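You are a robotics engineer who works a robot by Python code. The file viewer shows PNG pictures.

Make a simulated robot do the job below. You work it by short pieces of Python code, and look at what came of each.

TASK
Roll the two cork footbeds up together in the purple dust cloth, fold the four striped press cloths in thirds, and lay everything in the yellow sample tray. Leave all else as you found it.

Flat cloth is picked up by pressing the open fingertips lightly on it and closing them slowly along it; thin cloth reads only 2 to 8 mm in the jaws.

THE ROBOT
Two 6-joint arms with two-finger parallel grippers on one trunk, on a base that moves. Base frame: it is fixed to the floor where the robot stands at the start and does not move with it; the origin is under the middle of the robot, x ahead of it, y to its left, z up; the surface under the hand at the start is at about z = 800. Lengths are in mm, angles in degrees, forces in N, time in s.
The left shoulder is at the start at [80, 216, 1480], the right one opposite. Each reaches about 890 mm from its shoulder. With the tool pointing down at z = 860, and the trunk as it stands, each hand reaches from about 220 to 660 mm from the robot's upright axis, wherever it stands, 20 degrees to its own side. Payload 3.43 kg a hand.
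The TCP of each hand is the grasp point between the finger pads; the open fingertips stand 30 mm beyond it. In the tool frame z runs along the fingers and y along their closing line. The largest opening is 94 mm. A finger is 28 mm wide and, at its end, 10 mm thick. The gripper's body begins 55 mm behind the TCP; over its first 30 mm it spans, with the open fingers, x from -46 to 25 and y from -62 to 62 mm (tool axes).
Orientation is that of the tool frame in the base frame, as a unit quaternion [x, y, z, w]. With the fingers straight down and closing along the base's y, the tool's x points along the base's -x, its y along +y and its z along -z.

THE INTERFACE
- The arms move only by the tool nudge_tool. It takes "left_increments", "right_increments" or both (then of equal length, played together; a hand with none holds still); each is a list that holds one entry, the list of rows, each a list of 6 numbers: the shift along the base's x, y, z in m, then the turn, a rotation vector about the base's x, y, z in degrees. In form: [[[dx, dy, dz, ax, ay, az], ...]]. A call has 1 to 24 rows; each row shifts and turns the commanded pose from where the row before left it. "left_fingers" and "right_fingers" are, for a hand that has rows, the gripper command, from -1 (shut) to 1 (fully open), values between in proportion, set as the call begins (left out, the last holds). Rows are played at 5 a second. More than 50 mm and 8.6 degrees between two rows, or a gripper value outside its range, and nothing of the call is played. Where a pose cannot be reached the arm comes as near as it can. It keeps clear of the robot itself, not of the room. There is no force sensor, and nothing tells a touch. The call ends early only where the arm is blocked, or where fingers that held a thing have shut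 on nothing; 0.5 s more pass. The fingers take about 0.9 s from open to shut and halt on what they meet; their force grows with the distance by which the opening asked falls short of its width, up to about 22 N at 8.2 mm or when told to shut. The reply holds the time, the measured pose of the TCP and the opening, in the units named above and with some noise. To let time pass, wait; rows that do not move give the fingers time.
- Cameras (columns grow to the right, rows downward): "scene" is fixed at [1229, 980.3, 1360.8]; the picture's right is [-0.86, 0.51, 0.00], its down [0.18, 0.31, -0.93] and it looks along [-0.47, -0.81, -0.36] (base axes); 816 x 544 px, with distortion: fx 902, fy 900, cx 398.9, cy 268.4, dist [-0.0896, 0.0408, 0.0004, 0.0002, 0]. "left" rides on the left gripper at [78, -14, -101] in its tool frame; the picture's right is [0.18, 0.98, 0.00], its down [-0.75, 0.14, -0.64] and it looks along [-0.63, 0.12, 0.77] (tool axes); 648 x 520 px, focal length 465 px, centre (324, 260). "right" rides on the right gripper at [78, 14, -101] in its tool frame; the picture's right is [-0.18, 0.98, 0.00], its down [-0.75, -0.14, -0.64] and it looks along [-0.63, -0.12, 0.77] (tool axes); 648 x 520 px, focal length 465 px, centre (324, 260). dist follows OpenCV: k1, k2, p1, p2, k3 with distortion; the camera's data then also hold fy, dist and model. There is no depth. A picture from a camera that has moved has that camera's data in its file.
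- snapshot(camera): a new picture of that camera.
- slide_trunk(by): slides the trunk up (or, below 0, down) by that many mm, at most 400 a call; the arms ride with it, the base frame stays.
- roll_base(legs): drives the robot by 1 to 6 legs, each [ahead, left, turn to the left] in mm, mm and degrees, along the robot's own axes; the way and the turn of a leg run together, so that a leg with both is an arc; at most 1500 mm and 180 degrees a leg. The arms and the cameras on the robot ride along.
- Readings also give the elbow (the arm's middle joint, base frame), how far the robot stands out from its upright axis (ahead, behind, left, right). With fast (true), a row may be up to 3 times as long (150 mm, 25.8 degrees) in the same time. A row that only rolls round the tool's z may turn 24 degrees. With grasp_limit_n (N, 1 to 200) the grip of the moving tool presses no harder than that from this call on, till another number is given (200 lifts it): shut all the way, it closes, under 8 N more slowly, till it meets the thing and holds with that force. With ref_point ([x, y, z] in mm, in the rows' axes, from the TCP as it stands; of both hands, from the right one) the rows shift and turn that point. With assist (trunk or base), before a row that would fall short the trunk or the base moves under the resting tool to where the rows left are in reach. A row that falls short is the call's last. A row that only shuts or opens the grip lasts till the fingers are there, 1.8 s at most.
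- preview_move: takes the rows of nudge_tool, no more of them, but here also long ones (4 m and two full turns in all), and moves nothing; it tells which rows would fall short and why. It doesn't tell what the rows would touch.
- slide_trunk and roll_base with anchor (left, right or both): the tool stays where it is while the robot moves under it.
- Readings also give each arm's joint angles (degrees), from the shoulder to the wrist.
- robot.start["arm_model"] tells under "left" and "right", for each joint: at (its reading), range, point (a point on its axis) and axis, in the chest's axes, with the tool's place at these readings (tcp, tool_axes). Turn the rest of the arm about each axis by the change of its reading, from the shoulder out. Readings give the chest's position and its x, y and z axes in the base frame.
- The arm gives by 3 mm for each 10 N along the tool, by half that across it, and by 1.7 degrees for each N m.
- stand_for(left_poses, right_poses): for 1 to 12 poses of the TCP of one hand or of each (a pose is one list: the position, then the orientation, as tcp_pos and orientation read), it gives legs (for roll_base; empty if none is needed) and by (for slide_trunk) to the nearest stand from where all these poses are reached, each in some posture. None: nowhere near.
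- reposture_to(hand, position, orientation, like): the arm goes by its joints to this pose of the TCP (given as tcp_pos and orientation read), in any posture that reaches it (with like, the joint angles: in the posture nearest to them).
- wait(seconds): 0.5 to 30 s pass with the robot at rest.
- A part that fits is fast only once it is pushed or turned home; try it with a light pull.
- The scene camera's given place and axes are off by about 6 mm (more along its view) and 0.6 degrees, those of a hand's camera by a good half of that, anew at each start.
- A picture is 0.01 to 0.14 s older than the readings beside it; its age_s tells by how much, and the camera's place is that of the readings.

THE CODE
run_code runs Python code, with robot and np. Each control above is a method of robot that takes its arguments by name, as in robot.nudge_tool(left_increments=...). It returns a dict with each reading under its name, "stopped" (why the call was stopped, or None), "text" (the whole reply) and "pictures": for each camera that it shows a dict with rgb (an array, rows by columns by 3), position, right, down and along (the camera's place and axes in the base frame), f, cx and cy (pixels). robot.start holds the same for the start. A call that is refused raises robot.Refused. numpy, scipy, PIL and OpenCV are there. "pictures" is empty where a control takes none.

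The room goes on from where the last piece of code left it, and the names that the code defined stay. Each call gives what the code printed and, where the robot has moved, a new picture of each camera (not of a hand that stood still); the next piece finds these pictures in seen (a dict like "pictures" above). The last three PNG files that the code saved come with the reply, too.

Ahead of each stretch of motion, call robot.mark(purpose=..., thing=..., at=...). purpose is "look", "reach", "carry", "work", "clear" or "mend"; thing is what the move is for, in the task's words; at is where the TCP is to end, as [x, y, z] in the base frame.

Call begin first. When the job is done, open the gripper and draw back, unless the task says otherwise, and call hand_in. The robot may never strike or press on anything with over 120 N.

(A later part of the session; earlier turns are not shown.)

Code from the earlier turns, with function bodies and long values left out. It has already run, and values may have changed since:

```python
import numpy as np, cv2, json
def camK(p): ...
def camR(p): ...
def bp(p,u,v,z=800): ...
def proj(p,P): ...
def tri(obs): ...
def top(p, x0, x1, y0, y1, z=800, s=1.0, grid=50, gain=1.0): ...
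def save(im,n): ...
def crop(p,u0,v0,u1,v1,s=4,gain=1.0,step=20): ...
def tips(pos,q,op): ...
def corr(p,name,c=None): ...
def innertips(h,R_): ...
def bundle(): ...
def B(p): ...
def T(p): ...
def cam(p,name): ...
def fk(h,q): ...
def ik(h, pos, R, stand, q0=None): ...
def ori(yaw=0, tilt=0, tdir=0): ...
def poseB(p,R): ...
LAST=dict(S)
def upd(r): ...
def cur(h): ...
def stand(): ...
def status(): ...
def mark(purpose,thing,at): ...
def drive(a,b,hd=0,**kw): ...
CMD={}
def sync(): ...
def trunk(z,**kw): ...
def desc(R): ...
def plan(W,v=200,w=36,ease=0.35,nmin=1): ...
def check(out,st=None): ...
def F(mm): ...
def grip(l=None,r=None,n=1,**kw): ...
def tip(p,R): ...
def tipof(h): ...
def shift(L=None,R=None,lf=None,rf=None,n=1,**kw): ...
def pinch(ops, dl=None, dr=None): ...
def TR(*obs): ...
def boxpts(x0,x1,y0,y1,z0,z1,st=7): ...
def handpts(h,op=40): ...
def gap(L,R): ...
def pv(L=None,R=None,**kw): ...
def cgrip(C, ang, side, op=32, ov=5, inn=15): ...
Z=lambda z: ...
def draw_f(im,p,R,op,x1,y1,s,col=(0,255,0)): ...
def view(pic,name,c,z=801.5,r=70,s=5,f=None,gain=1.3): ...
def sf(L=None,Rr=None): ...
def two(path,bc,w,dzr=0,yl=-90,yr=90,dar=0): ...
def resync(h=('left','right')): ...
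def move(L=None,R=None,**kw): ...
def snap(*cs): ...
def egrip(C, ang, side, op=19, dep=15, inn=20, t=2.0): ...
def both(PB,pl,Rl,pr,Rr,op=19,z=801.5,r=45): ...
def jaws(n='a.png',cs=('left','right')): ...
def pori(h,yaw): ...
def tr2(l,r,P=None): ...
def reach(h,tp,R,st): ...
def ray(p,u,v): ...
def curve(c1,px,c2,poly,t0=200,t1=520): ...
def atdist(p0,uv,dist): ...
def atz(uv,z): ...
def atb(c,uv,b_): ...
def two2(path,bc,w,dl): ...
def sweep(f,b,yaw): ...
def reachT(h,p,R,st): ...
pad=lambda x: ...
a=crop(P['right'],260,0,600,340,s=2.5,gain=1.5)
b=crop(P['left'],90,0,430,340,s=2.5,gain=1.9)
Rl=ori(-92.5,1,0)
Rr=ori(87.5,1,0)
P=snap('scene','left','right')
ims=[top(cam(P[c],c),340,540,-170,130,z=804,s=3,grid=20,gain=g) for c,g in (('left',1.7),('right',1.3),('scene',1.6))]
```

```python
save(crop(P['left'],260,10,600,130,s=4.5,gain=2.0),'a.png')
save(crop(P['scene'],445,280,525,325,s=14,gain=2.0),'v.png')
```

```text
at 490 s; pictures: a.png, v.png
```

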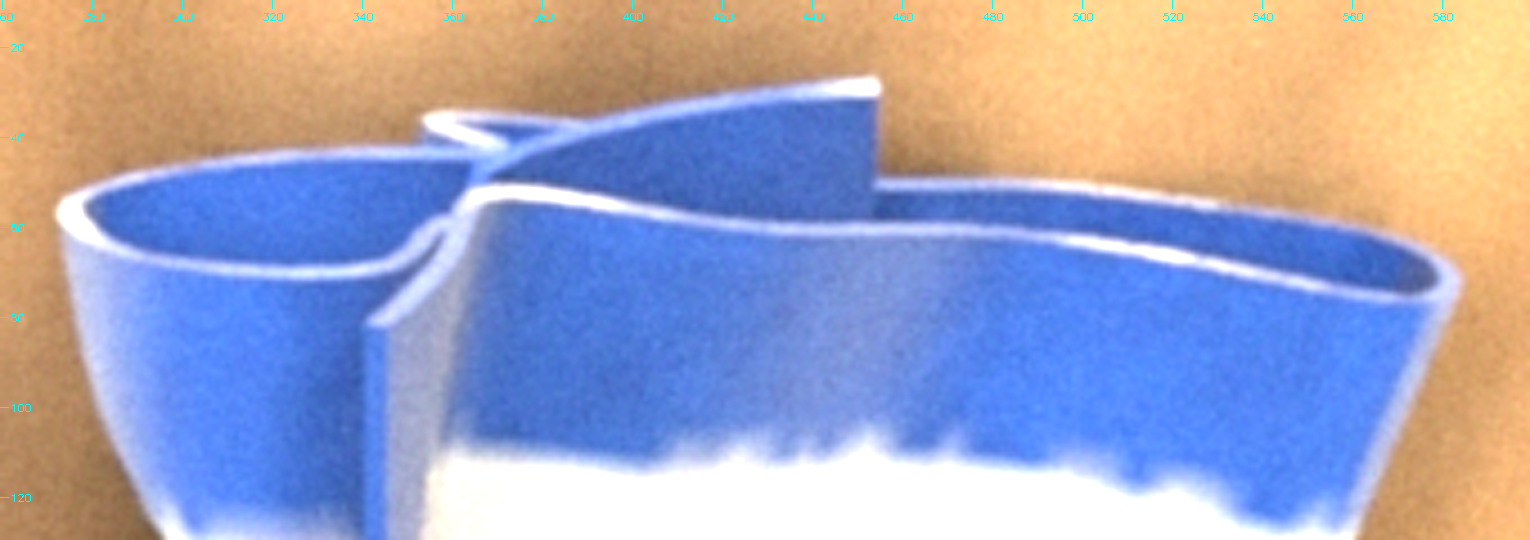

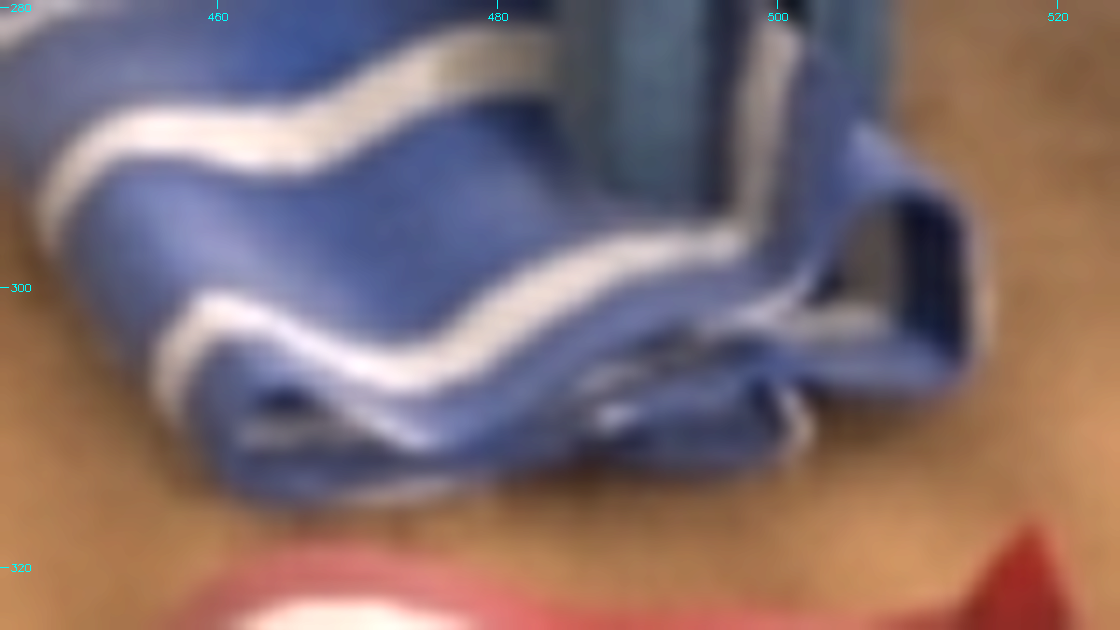

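```python
mark('mend','blue press cloth',(388,-80,850))
move(R=[((438,-75,842),None)],v=50)
shift(R=[-16,0,0],rf=F(42),n=3)
move(R=[((417,-75,860),None),((400,-78,872),ori(75,0.18,180))],v=80)
P=snap('scene','left','right')
ims=[top(cam(P[c],c),340,540,-170,130,z=804,s=3,grid=20,gain=g) for c,g in (('left',1.7),('right',1.3))]
save(np.vstack(ims[:2]),'v.png')
```

```text
right at [438.6 -75.  842.3] err [0.6 0.  0.3] (87.5, 1.1, 13) open 9.7
right at [399.6 -78.1 872.6] err [-0.4 -0.1  0.6] (75.0, 0.1, -133) open 41.8
at 493 s; pictures: scene, right, v.png
```

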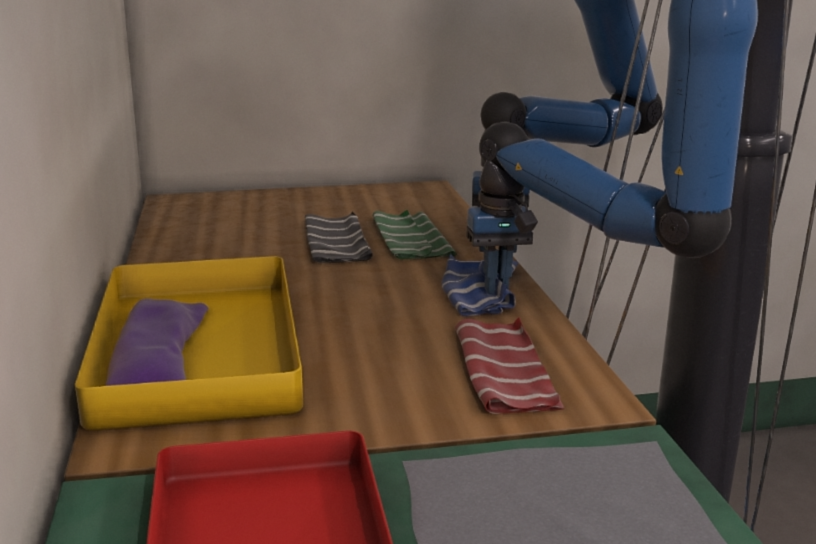

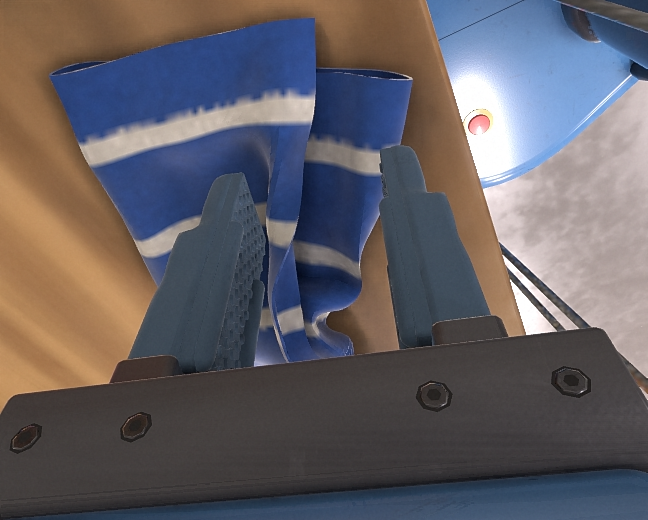

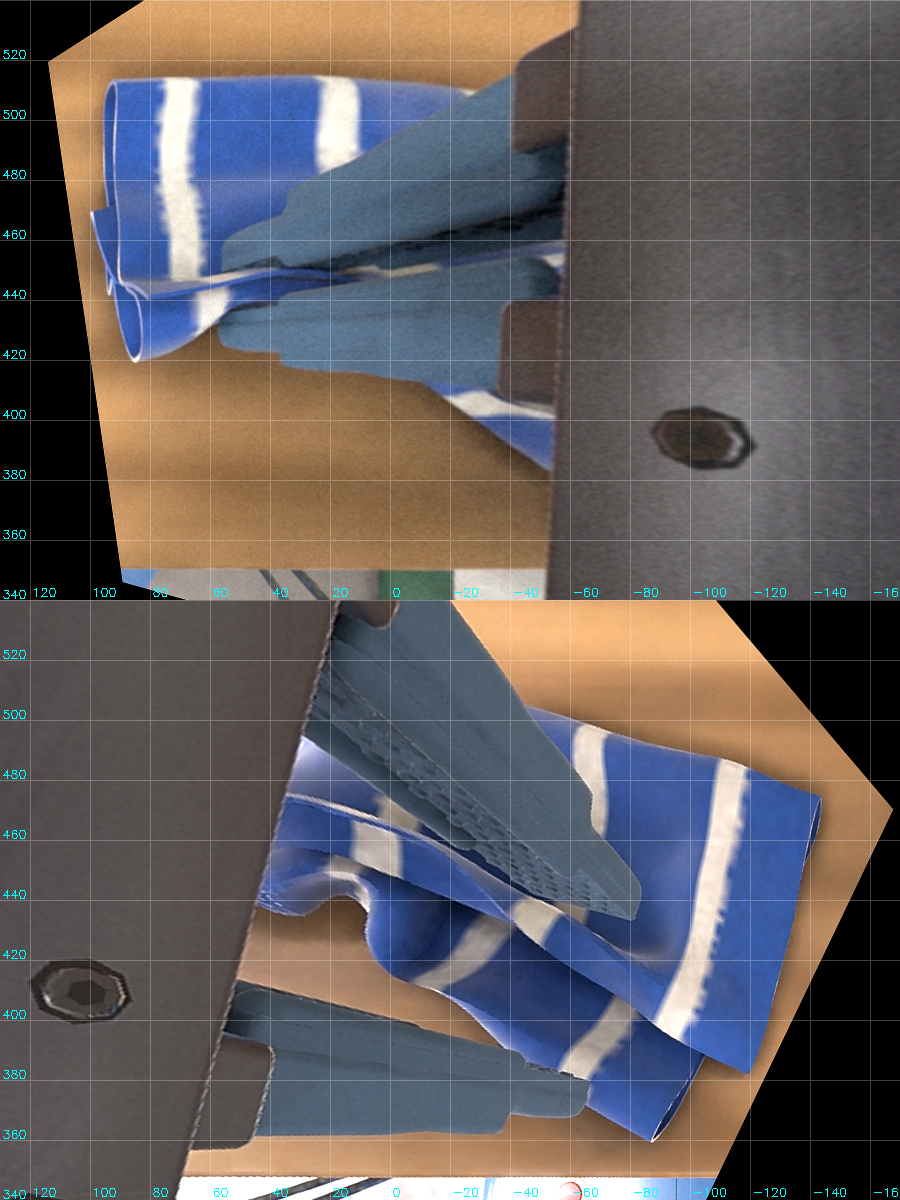

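```python
mark('mend','blue press cloth',(381,-113,830))
R=[((382,-75,862),ori(60,0.18,180)),((375,-73.5,845),ori(54,0.18,180)),((375,-73.5,830.2),ori(54,0.18,180))]
pv(R=R)
move(R=R,rf=F(3),v=[60,60,40])
move(R=[((376,-93,830.2),ori(64,0.18,180)),((381,-113,830.2),ori(75,0.18,180))],v=45)
P=snap('scene','left','right')
ims=[top(cam(P[c],c),340,540,-170,130,z=804,s=3,grid=20,gain=g) for c,g in (('left',1.7),('right',1.3))]
save(np.vstack(ims[:2]),'v.png')
```

```text
rows 6 gaps [24, 23, 22, 20, 18, 15, 15] 15
min b {'right': -178}
every row is in reach
right at [375.4 -72.9 832.3] err [0.4 0.6 2.1] (54.1, 0.2, -98) open 3.2
right at [ 381.3 -111.4  832.3] err [0.3 1.6 2.1] (74.7, 0.1, -133) open 3.2
at 497 s; pictures: scene, right, v.png
```

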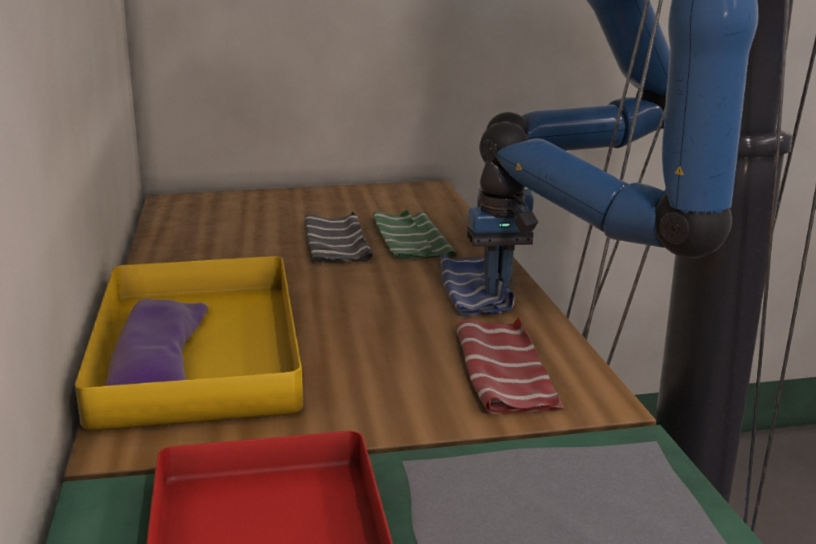

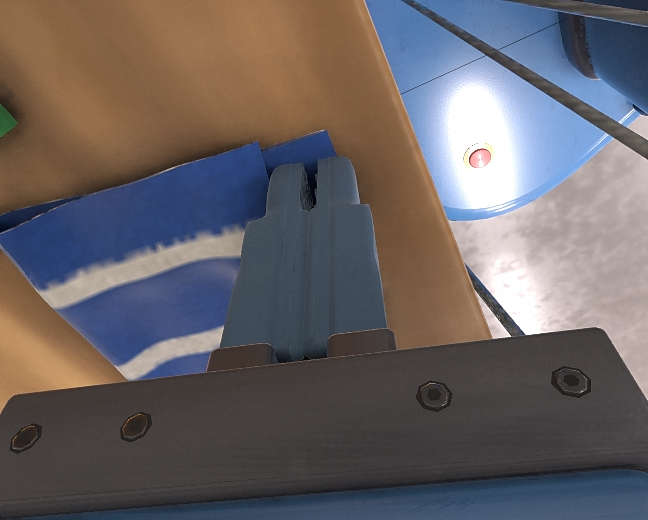

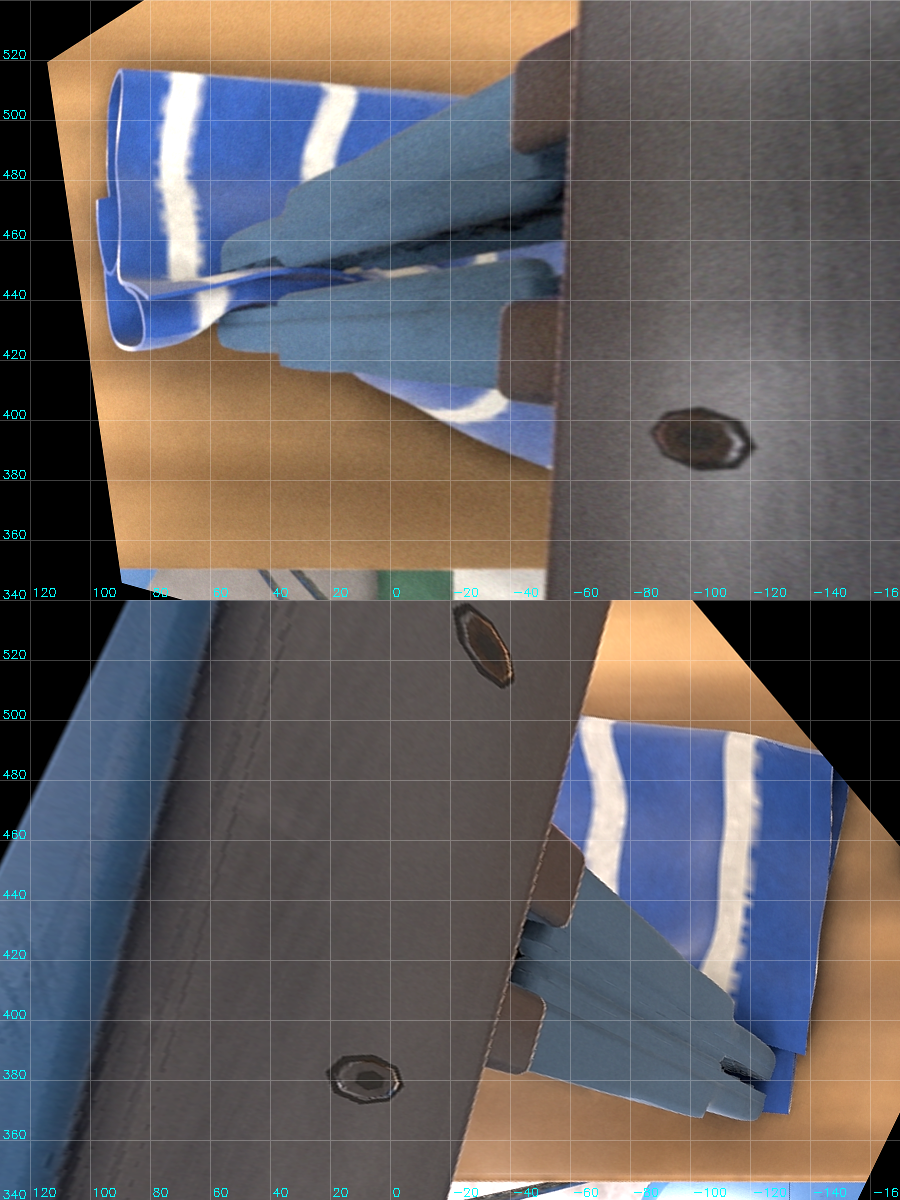

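```python
mark('mend','blue press cloth',(404,-88,830))
move(R=[((381,-113,842),None)],v=60)
move(R=[((390,-102,856),ori(78,0.6,0)),((403,-88,856),ori(80,1,0))],rf=F(42),v=60)
P=snap('scene','left','right')
b=view(P,'right',(415,-85),z=804.5,r=75,s=5,f=(cur('right')[0],cur('right')[1],42))
save(b,'v.png')
```

```text
right at [ 381.2 -112.4  842.2] err [0.2 0.6 0.2] (74.8, 0.2, -133) open 3.2
right at [403.2 -87.4 856. ] err [ 0.2  0.6 -0. ] (79.8, 0.9, 0) open 42.5
at 499 s; pictures: scene, right, v.png
```

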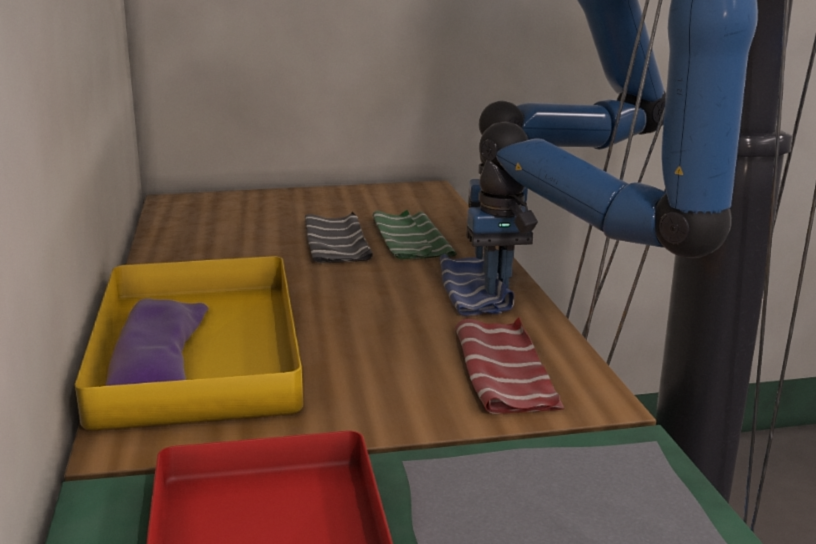

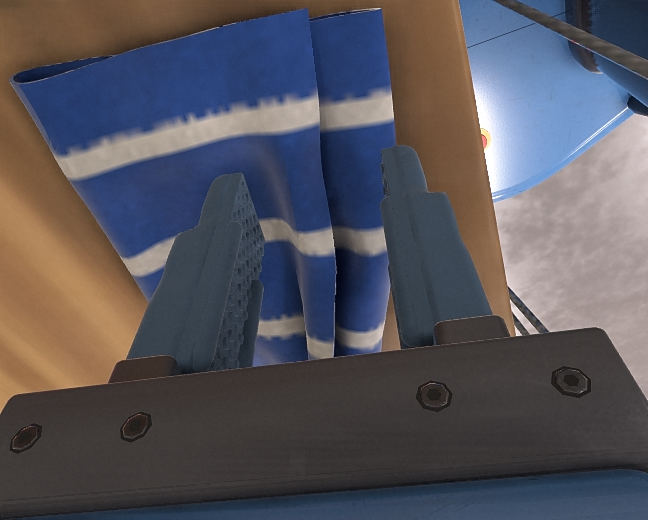

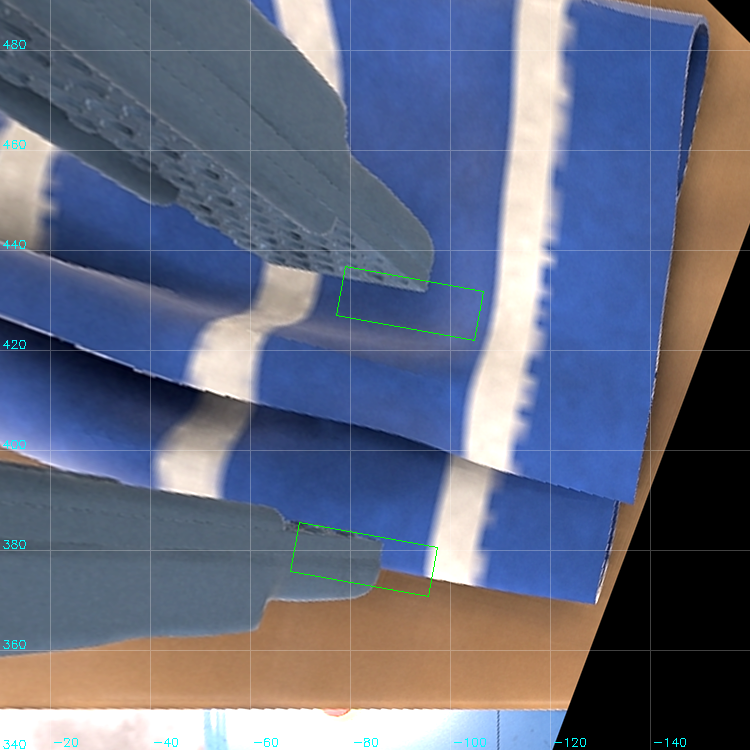

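```python
move(R=[((403.5,-88,842),None),((403.5,-88,830.2),None)],v=45)
d=np.array([0.985,-0.174,0])
pinch([42,32,22,13],None,d)
P=snap('right'); i0=crop(P['right'],130,0,530,330,s=2,gain=1.2)
shift(R=d*3.5,rf=-1,n=4)
print(status())
P=snap('right')
save(np.hstack([i0,crop(P['right'],130,0,530,330,s=2,gain=1.2)]),'a.png')
```

```text
right at [403.2 -87.6 832.1] err [-0.3  0.4  1.9] (79.8, 0.9, 0) open 42.1
open 10.4 32.4; open 10.4 22.0; open 10.4 13.0; 
left [439.2  51.1 850.3] (-92.2, 1.0, -1) open 10.4 q [-55.9, -9.2, 0.0, 113.6, -0.8, -103.9, -36.4]
right [421.4 -89.7 832.4] (79.8, 1.1, 0) open 10.4 q [-17.1, -32.7, 0.0, 127.0, -0.3, -93.2, -62.7]
stand [ 189.9   80.8    0.2 1375.5] clock 504.1
None
at 504 s; pictures: scene, right, a.png
```

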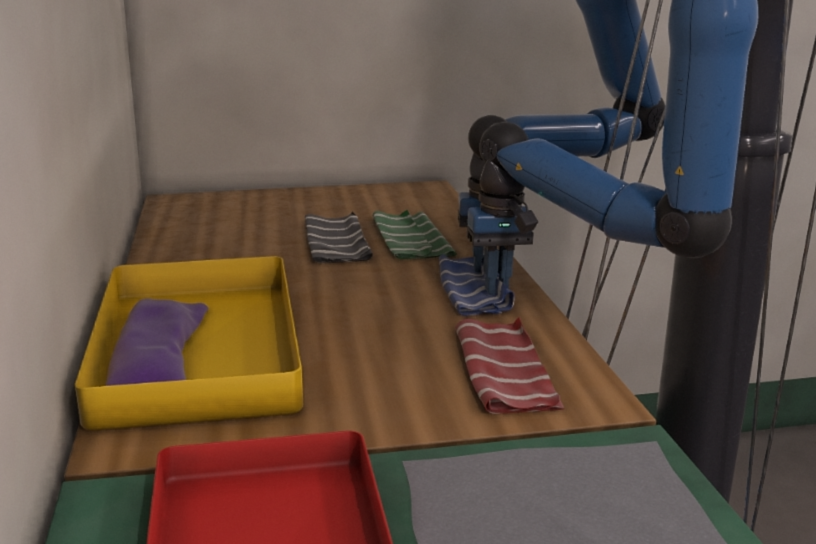

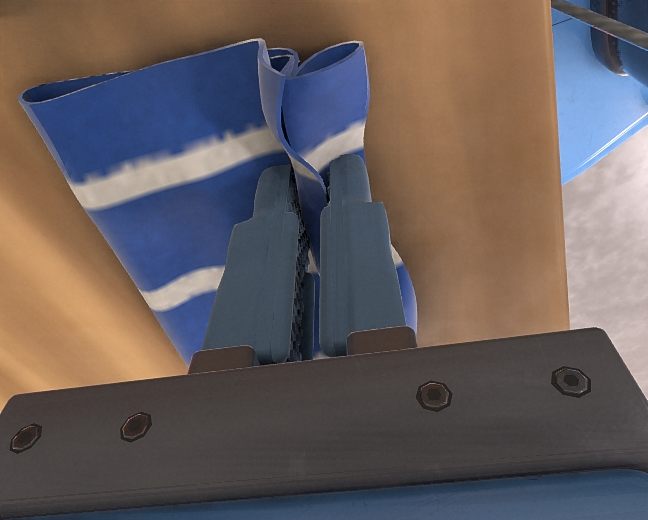

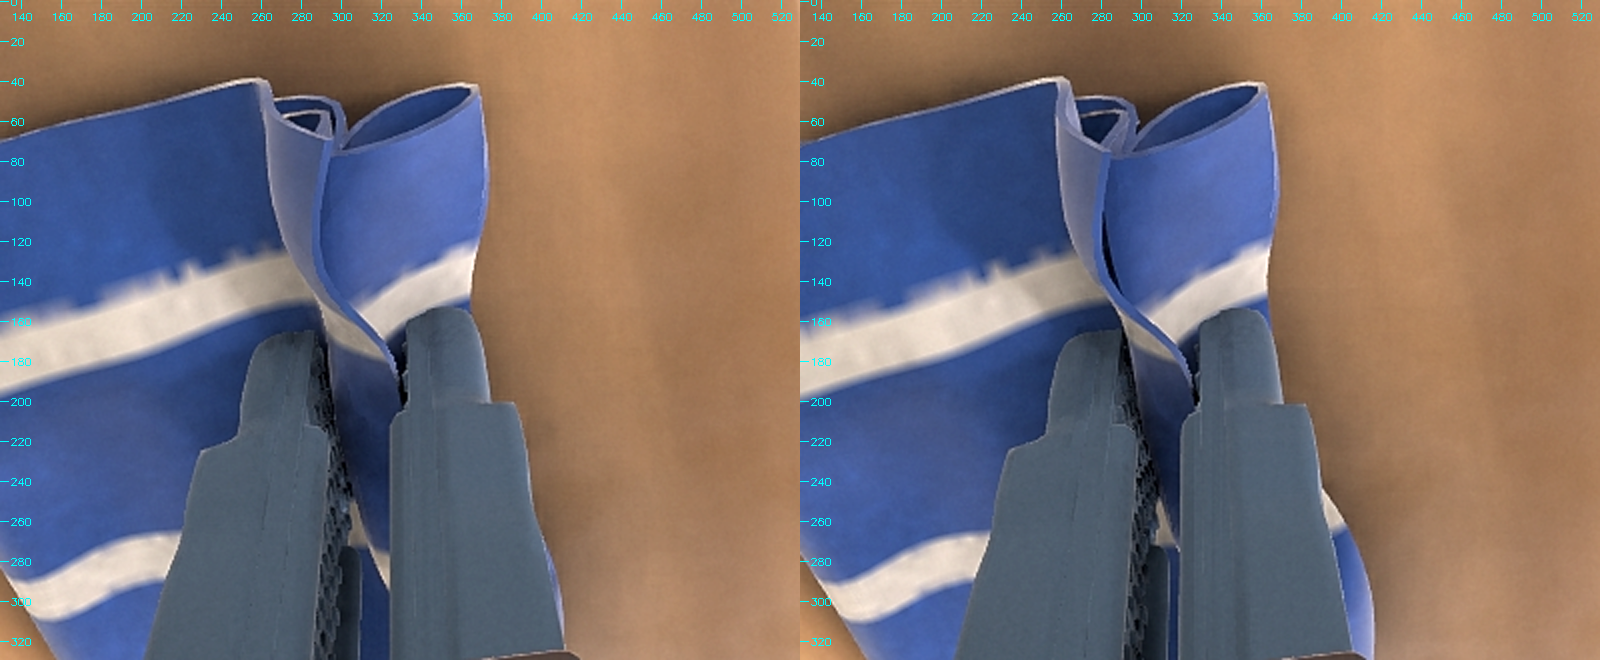

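```python
shift(R=-d*4.5,rf=F(20),n=2)
P=snap('right'); print(LAST['right_opening'])
save(crop(P['right'],200,0,460,330,s=3,gain=1.3),'a.png')
```

```text
20.5
at 505 s; pictures: scene, right, a.png
```

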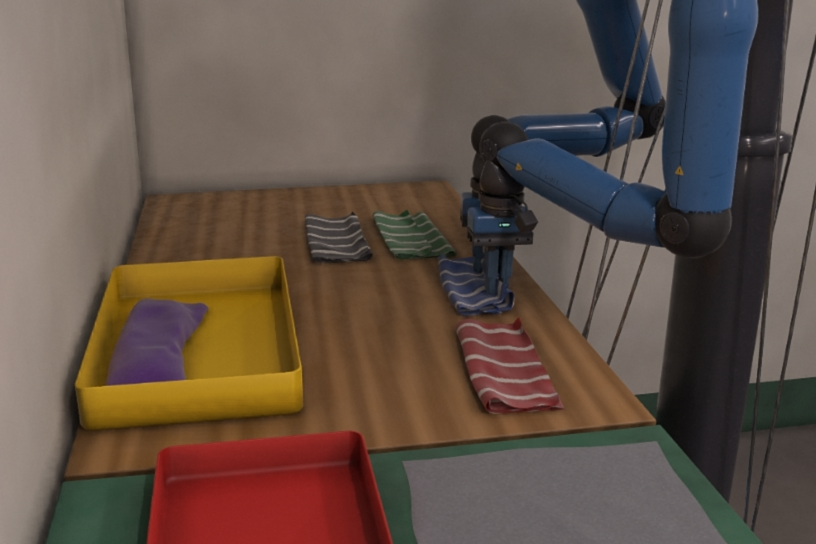

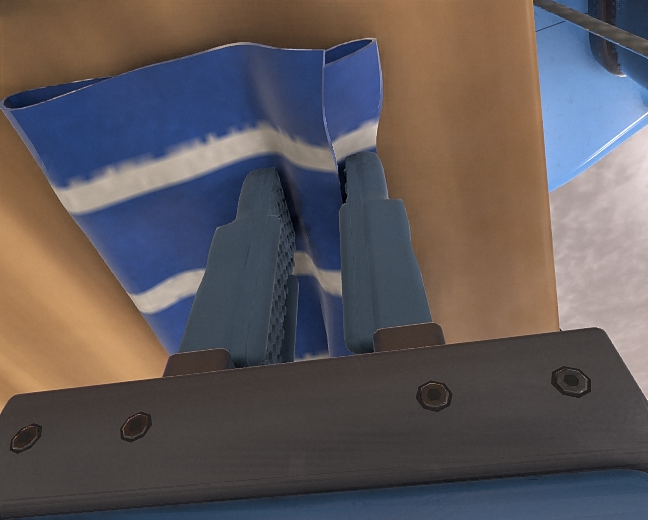

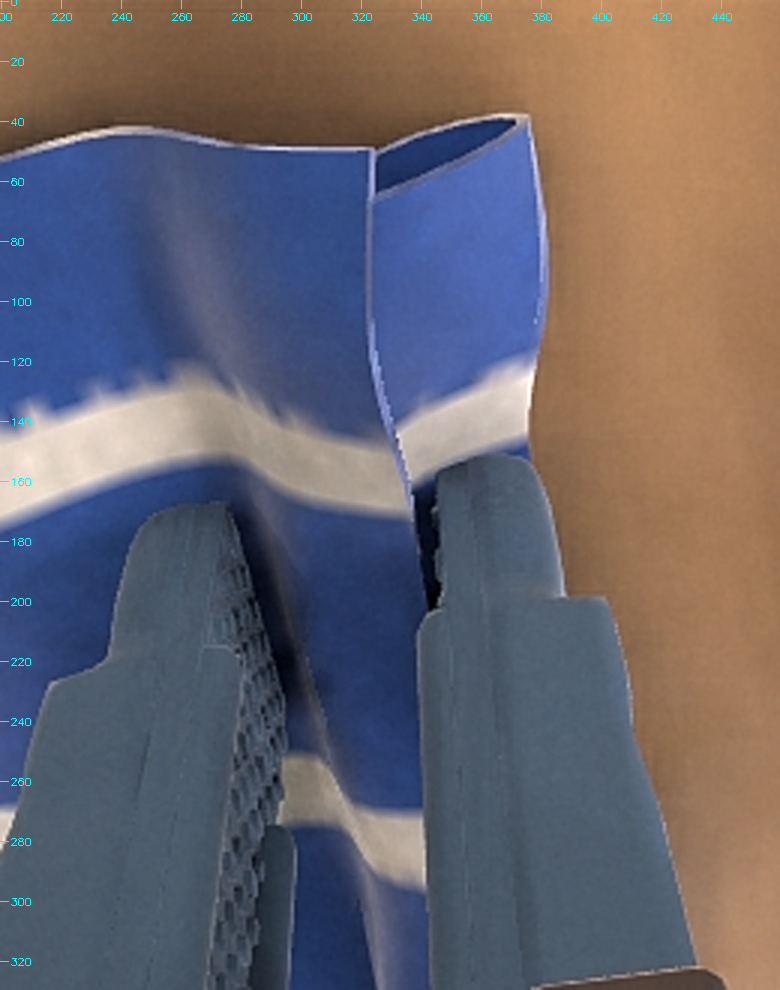

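```python
pl=CMD['left'][0].copy()
move(L=[(pl+[13,0,13],None)],v=40)
P=snap('right','left'); print(LAST['right_opening'])
save(crop(P['right'],200,0,460,360,s=3,gain=1.3),'a.png')
```

```text
left at [452.5  50.4 863.1] err [-1.5  0.4  0.1] (-92.2, 1.0, -1) open 10.4
20.5
at 507 s; pictures: scene, left, a.png
```

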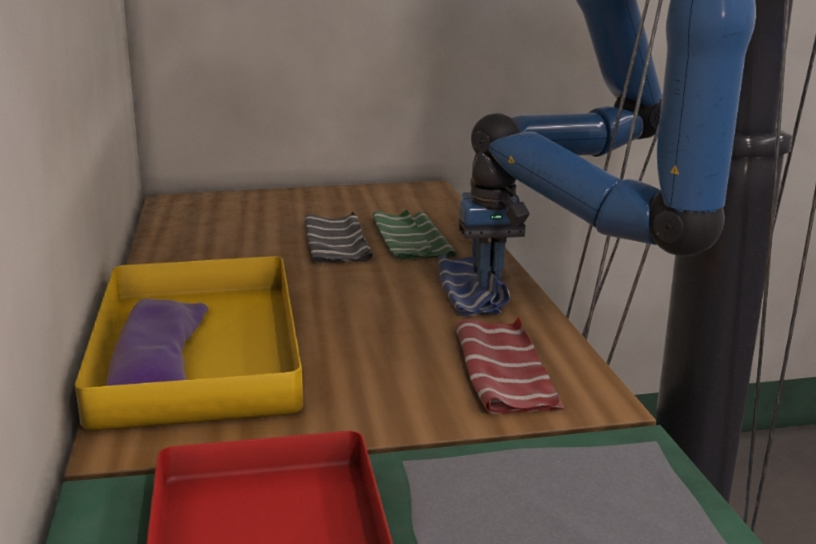

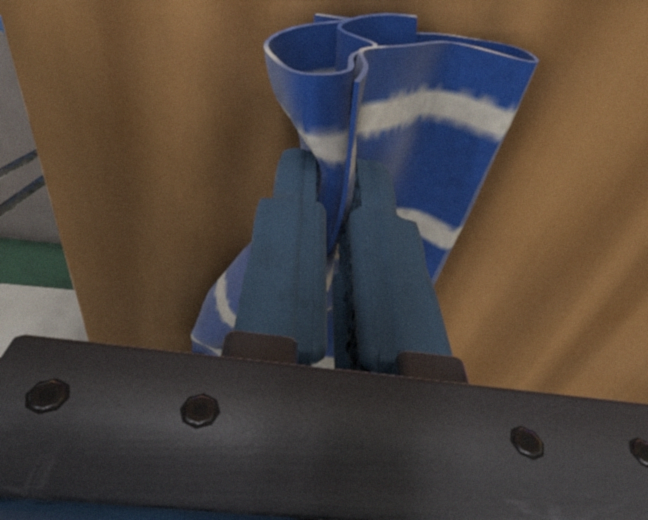

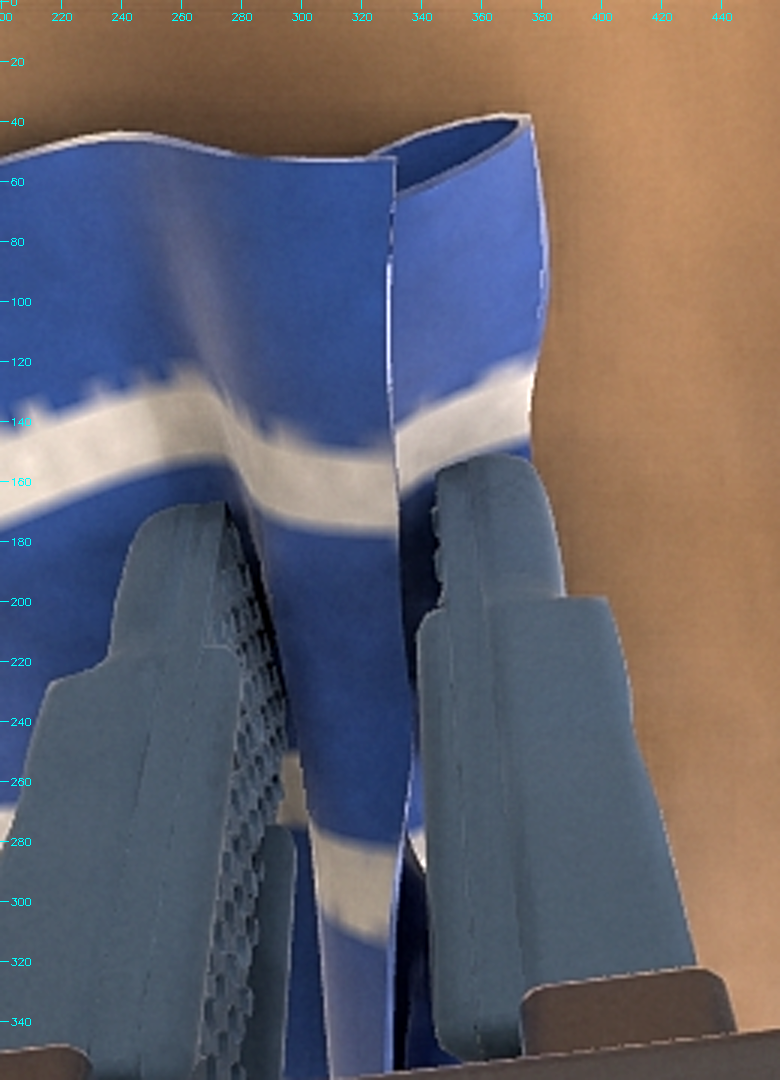

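```python
mark('mend','blue press cloth',(424,50,837))
Rl=ori(-95,12,0)
move(L=[((450,50,848),ori(-94,7,0)),((446,50,833.0),Rl)],v=45,w=25)
print(status())
for o0,o1,r1 in ((12,26,28),(26,41,35),(41,56,42)):
    k=(o1-o0)/2
    shift(L=[-k,0.087*k,0.2*k],R=-d*3.5,lf=F(o1),rf=F(r1),n=2)
print(status())
P=snap('scene','left','right')
ims=[top(cam(P[c],c),340,540,-170,130,z=804,s=3,grid=20,gain=g) for c,g in (('left',1.7),('right',1.3))]
save(np.vstack(ims[:2]),'v.png')
```

```text
left at [444.4  50.7 834.3] err [-1.6  0.7  1.3] (-94.7, 12.0, -2) open 10.4
left [444.4  50.7 834.3] (-94.7, 12.0, -2) open 10.4 q [-61.7, -12.4, 0.0, 112.8, -10.4, -94.3, -34.2]
right [416.9 -89.4 832.3] (79.8, 1.3, -2) open 20.5 q [-17.8, -33.6, 0.0, 127.4, -0.4, -92.6, -62.0]
stand [ 189.9   80.9    0.2 1375.5] clock 508.2
None
left [440.6  50.5 838.5] (-94.4, 12.0, -2) open 55.1 q [-62.4, -12.6, 0.0, 113.8, -10.5, -95.2, -33.5]
right [411.2 -87.7 832.2] (80.0, 1.1, 5) open 41.8 q [-19.0, -34.4, 0.0, 127.7, -0.3, -92.2, -61.1]
stand [ 190.    80.7    0.2 1375.5] clock 511.4
None
at 511 s; pictures: scene, right, left, v.png
```

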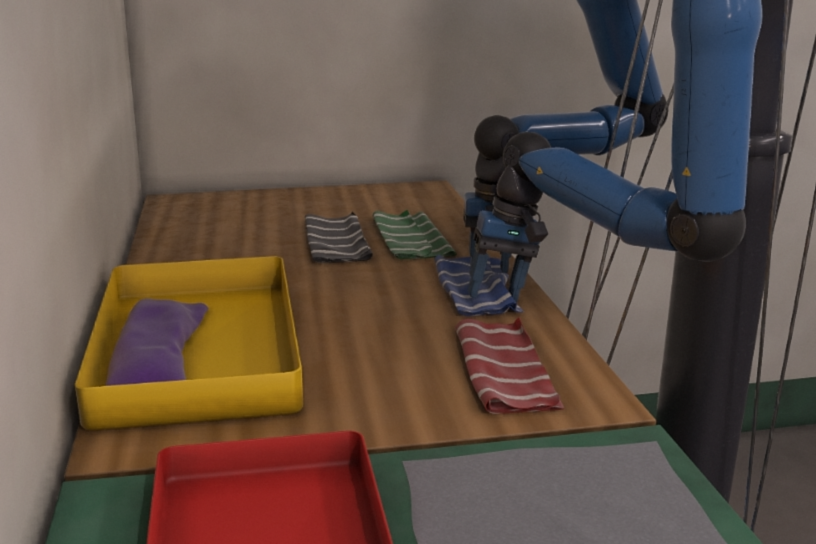

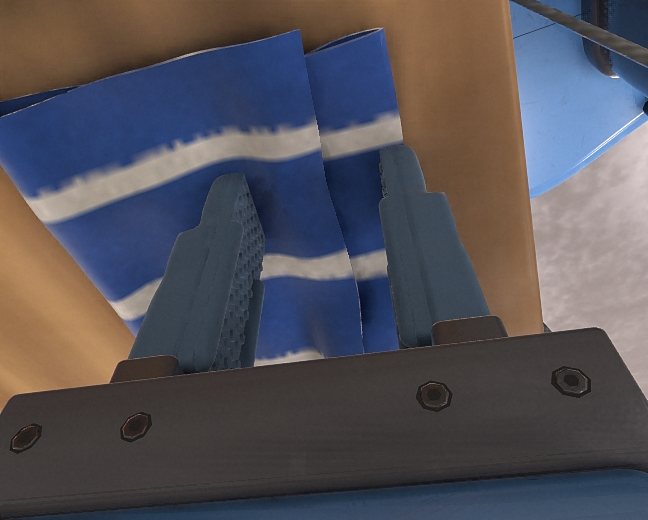

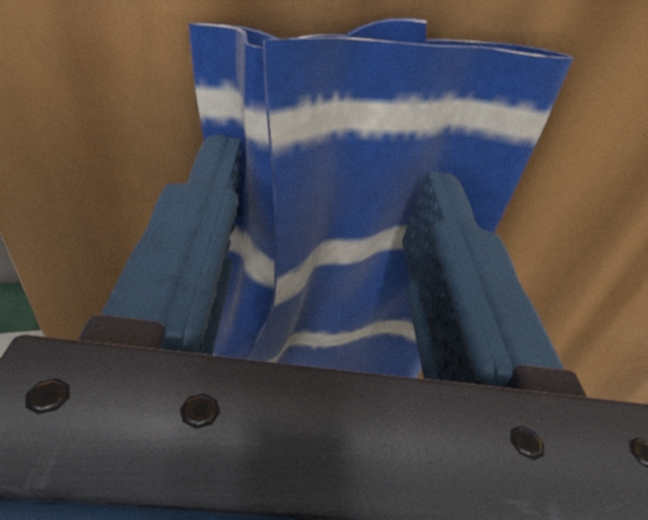

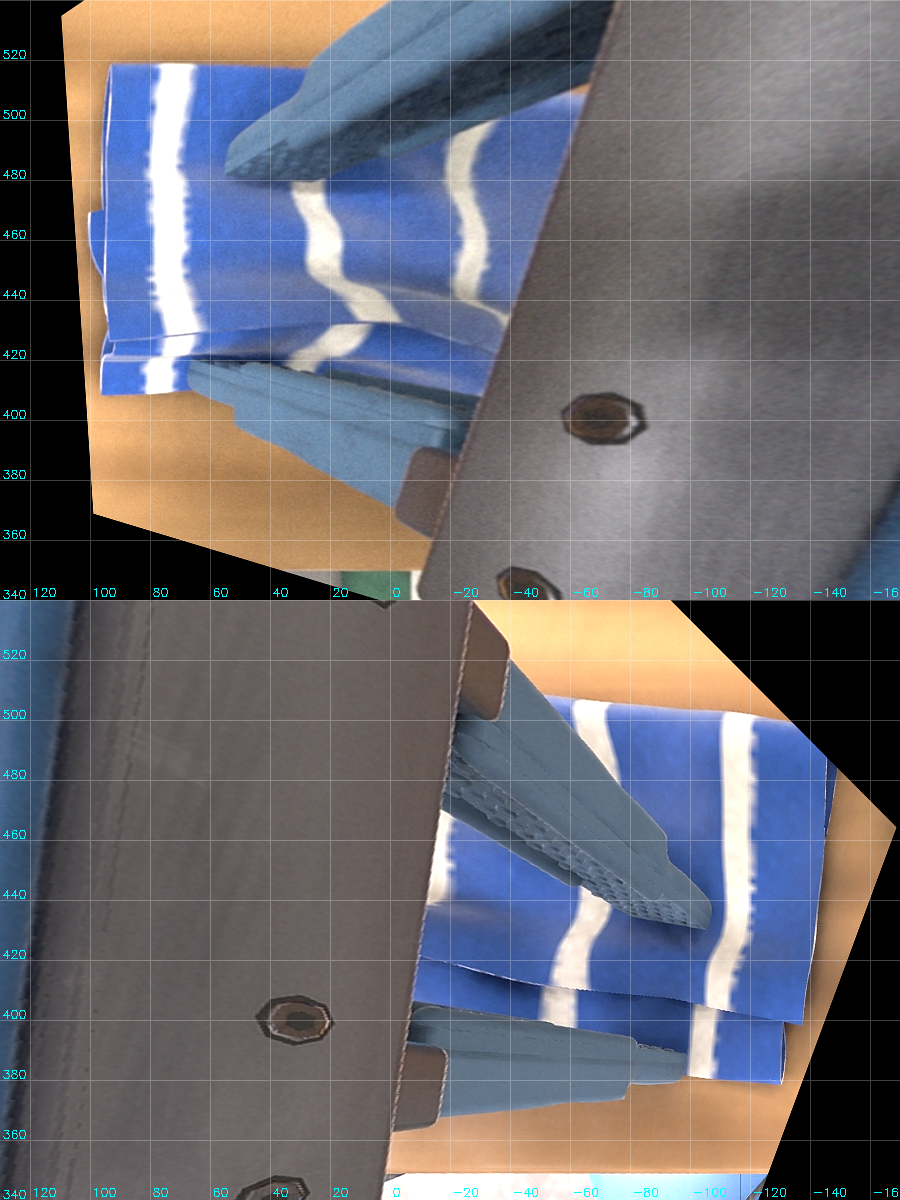

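```python
print(LAST['text'][:900])
print(CMD['left'][0],cur('left')[0],CMD['right'][0],cur('right')[0])
print(robot.preview_move(left_increments=[[list(B(np.array([-5.,0,0]))/1000)+[0,0,0]]*3])['text'])
save(crop(P['left'],170,0,600,200,s=3.5,gain=2.0),'a.png')
save(crop(P['scene'],430,250,530,325,s=11,gain=2.0),'v.png')
```

```text
clock: 511.4
left_tcp_pos: [431.7, -101.7, 838.5]
left_orientation: [0.835, 0.54, 0.061, 0.085]
left_opening: 55.1
left_joint angles: [-62.4, -12.6, 0.0, 113.8, -10.5, -95.2, -33.5]
left_elbow: [349.0, 229.0, 1014.0]
left hand out of reach, approached as far as the arm can: row 1 (row 1: the arm would meet the robot's body; short by 4.0 mm and 0.0 degrees)
right_tcp_pos: [357.2, -221.8, 832.2]
right_orientation: [-0.501, 0.865, -0.007, 0.007]
right_opening: 41.8
right_joint angles: [-19.0, -34.4, 0.0, 127.7, -0.3, -92.2, -61.1]
right_elbow: [34.0, -216.0, 1056.0]
left joints allow a turn about the tool's z of: [130.0, -200.0]
right joints allow a turn about the tool's z of: [230.0, -110.0]
trunk travel left (down, up): [-707.0, 133.0]
robot x, y, heading: [208.0, 12.7, -19.6]
stands out: [300.0, 380.0, 330.0, 340.0]
chest position: [206.1, 11.6, 1375.5]
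chest axes: [[0.9404, -0.3401, 0.0
[424.     51.914 837.4  ] [440.62787445  50.54558597 838.5       ] [406.455 -88.522 830.2  ] [411.21468138 -87.69016944 832.2       ]
left hand would fall short: row 1, 2, 3 (row 1: the arm would meet the robot's body; short by 5.0 mm and 0.0 degrees; no clear posture reaches the last pose from here; it does with the base -100.0 mm ahead and 0.0 to the left; it does with the tool turned by [6.0, 14.0, 0.0] degrees about the base axes; with assist the robot looks for a place from which the rows are in reach)
at 511 s; pictures: scene, a.png, v.png
```

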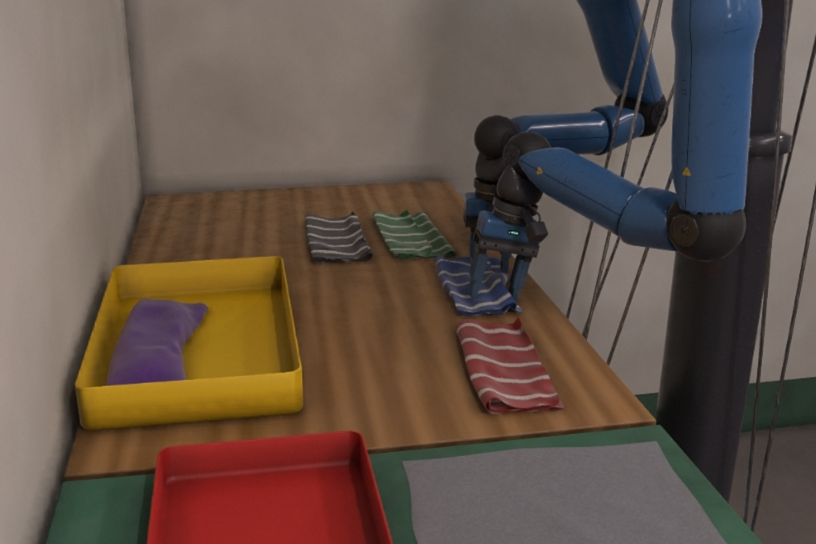

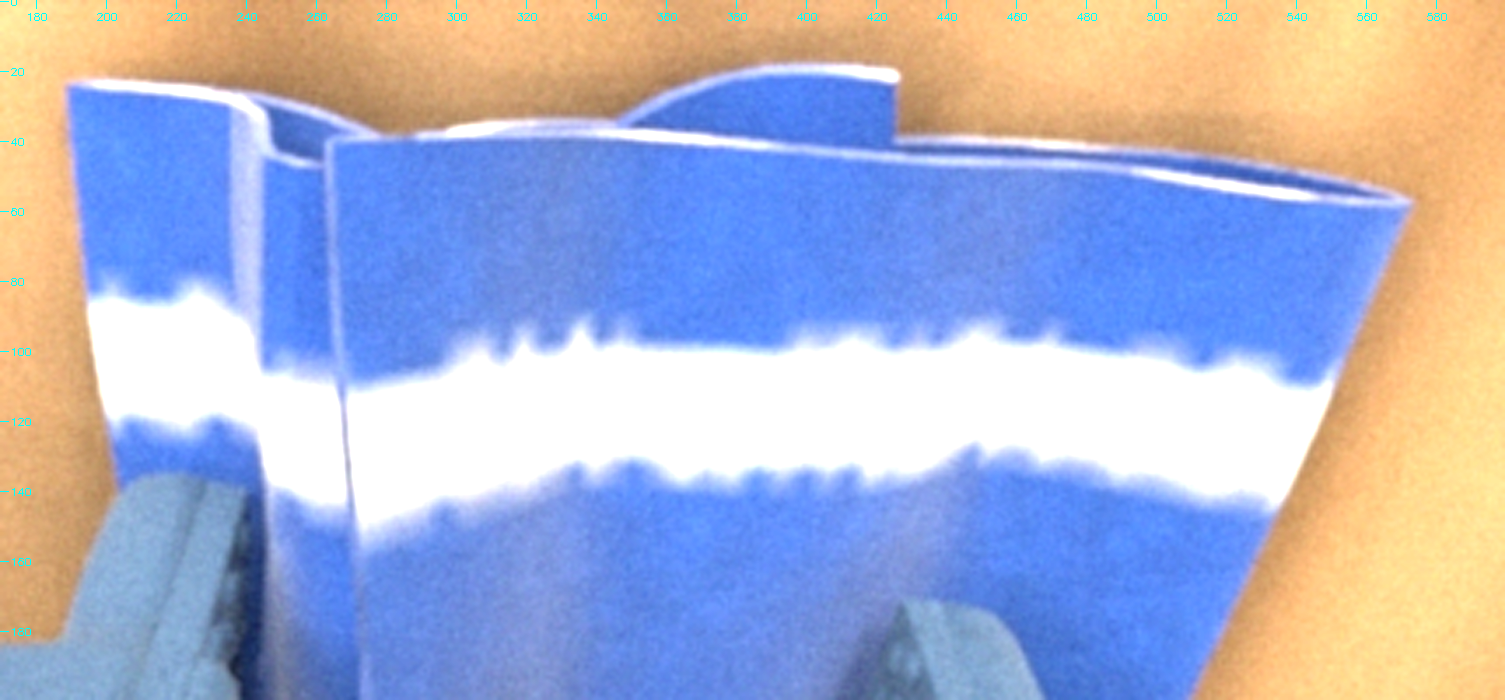

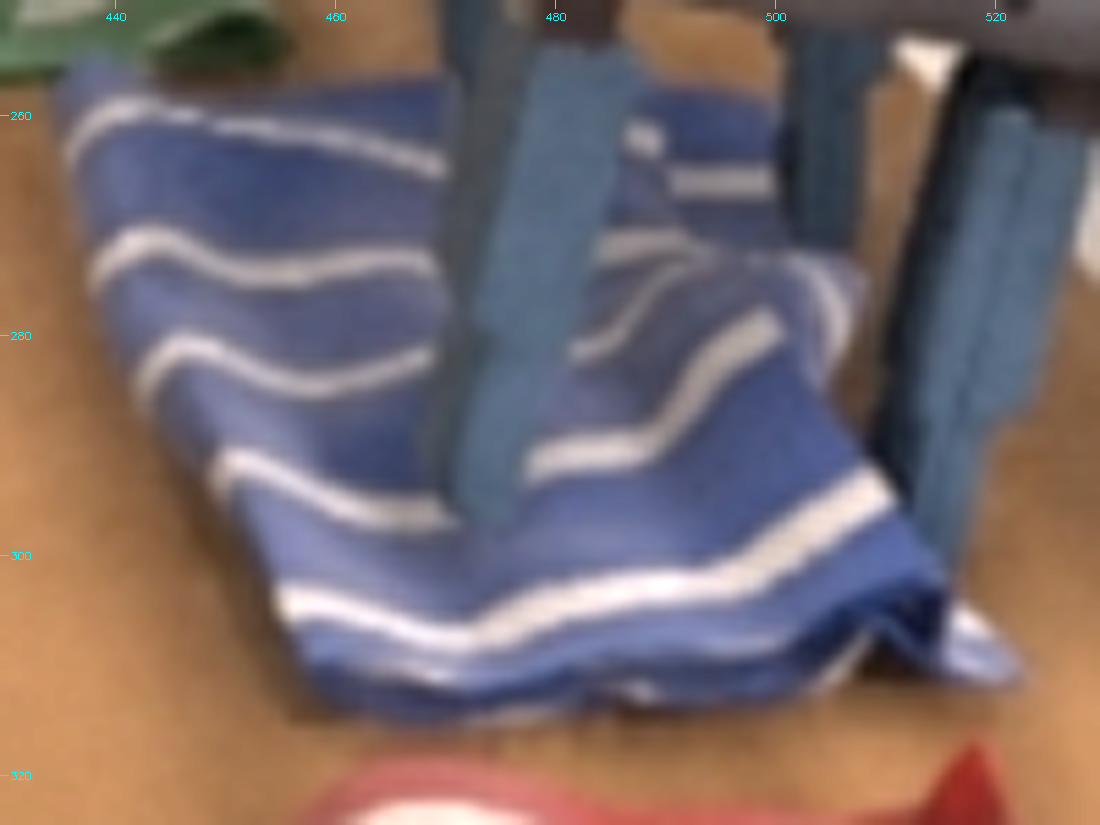

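```python
_shift0=shift
def shift(L=None,R=None,lf=None,rf=None,n=1,**kw):
    r=_shift0(L=L,R=R,lf=lf,rf=rf,n=n,**kw)
    if 'out of reach' in r['text'] or r['stopped']:
        print([l for l in r['text'].split('\n') if 'reach' in l], r['stopped']); sync(); raise RuntimeError('short')
    return r
pl,Rl=cur('left'); pr,Rr=cur('right')
CMD['left']=(pl+[1.4,-0.5,-1.1],CMD['left'][1]); CMD['right']=(pr+[0,0,-2.0],CMD['right'][1])
move(L=[((444.5,50,834.4),ori(-95,6.5,0)),((448,50,830.4),ori(-95,0.5,0))],v=40,w=20)
shift(L=[-4.5,0.4,0],lf=F(64),n=2)
shift(L=[-4.5,0.4,0],lf=F(73),n=2)
print(status())
P=snap('scene','left','right')
ims=[top(cam(P[c],c),340,540,-170,130,z=804,s=3,grid=20,gain=g) for c,g in (('left',1.7),('right',1.3))]
save(np.vstack(ims[:2]),'v.png')
```

```text
left at [446.   50.6 832.3] err [-2.   0.6  1.9] (-94.9, 0.9, -8) open 56.2
left [438.2  51.2 832.3] (-94.8, 1.1, -25) open 72.4 q [-55.9, -9.7, 0.0, 110.9, -0.5, -100.3, -38.9]
right [411.2 -87.7 832.2] (80.0, 1.1, 0) open 41.8 q [-19.0, -34.4, 0.0, 127.7, -0.3, -92.3, -61.1]
stand [ 190.1   80.9    0.2 1375.5] clock 514.7
None
at 515 s; pictures: scene, left, v.png
```

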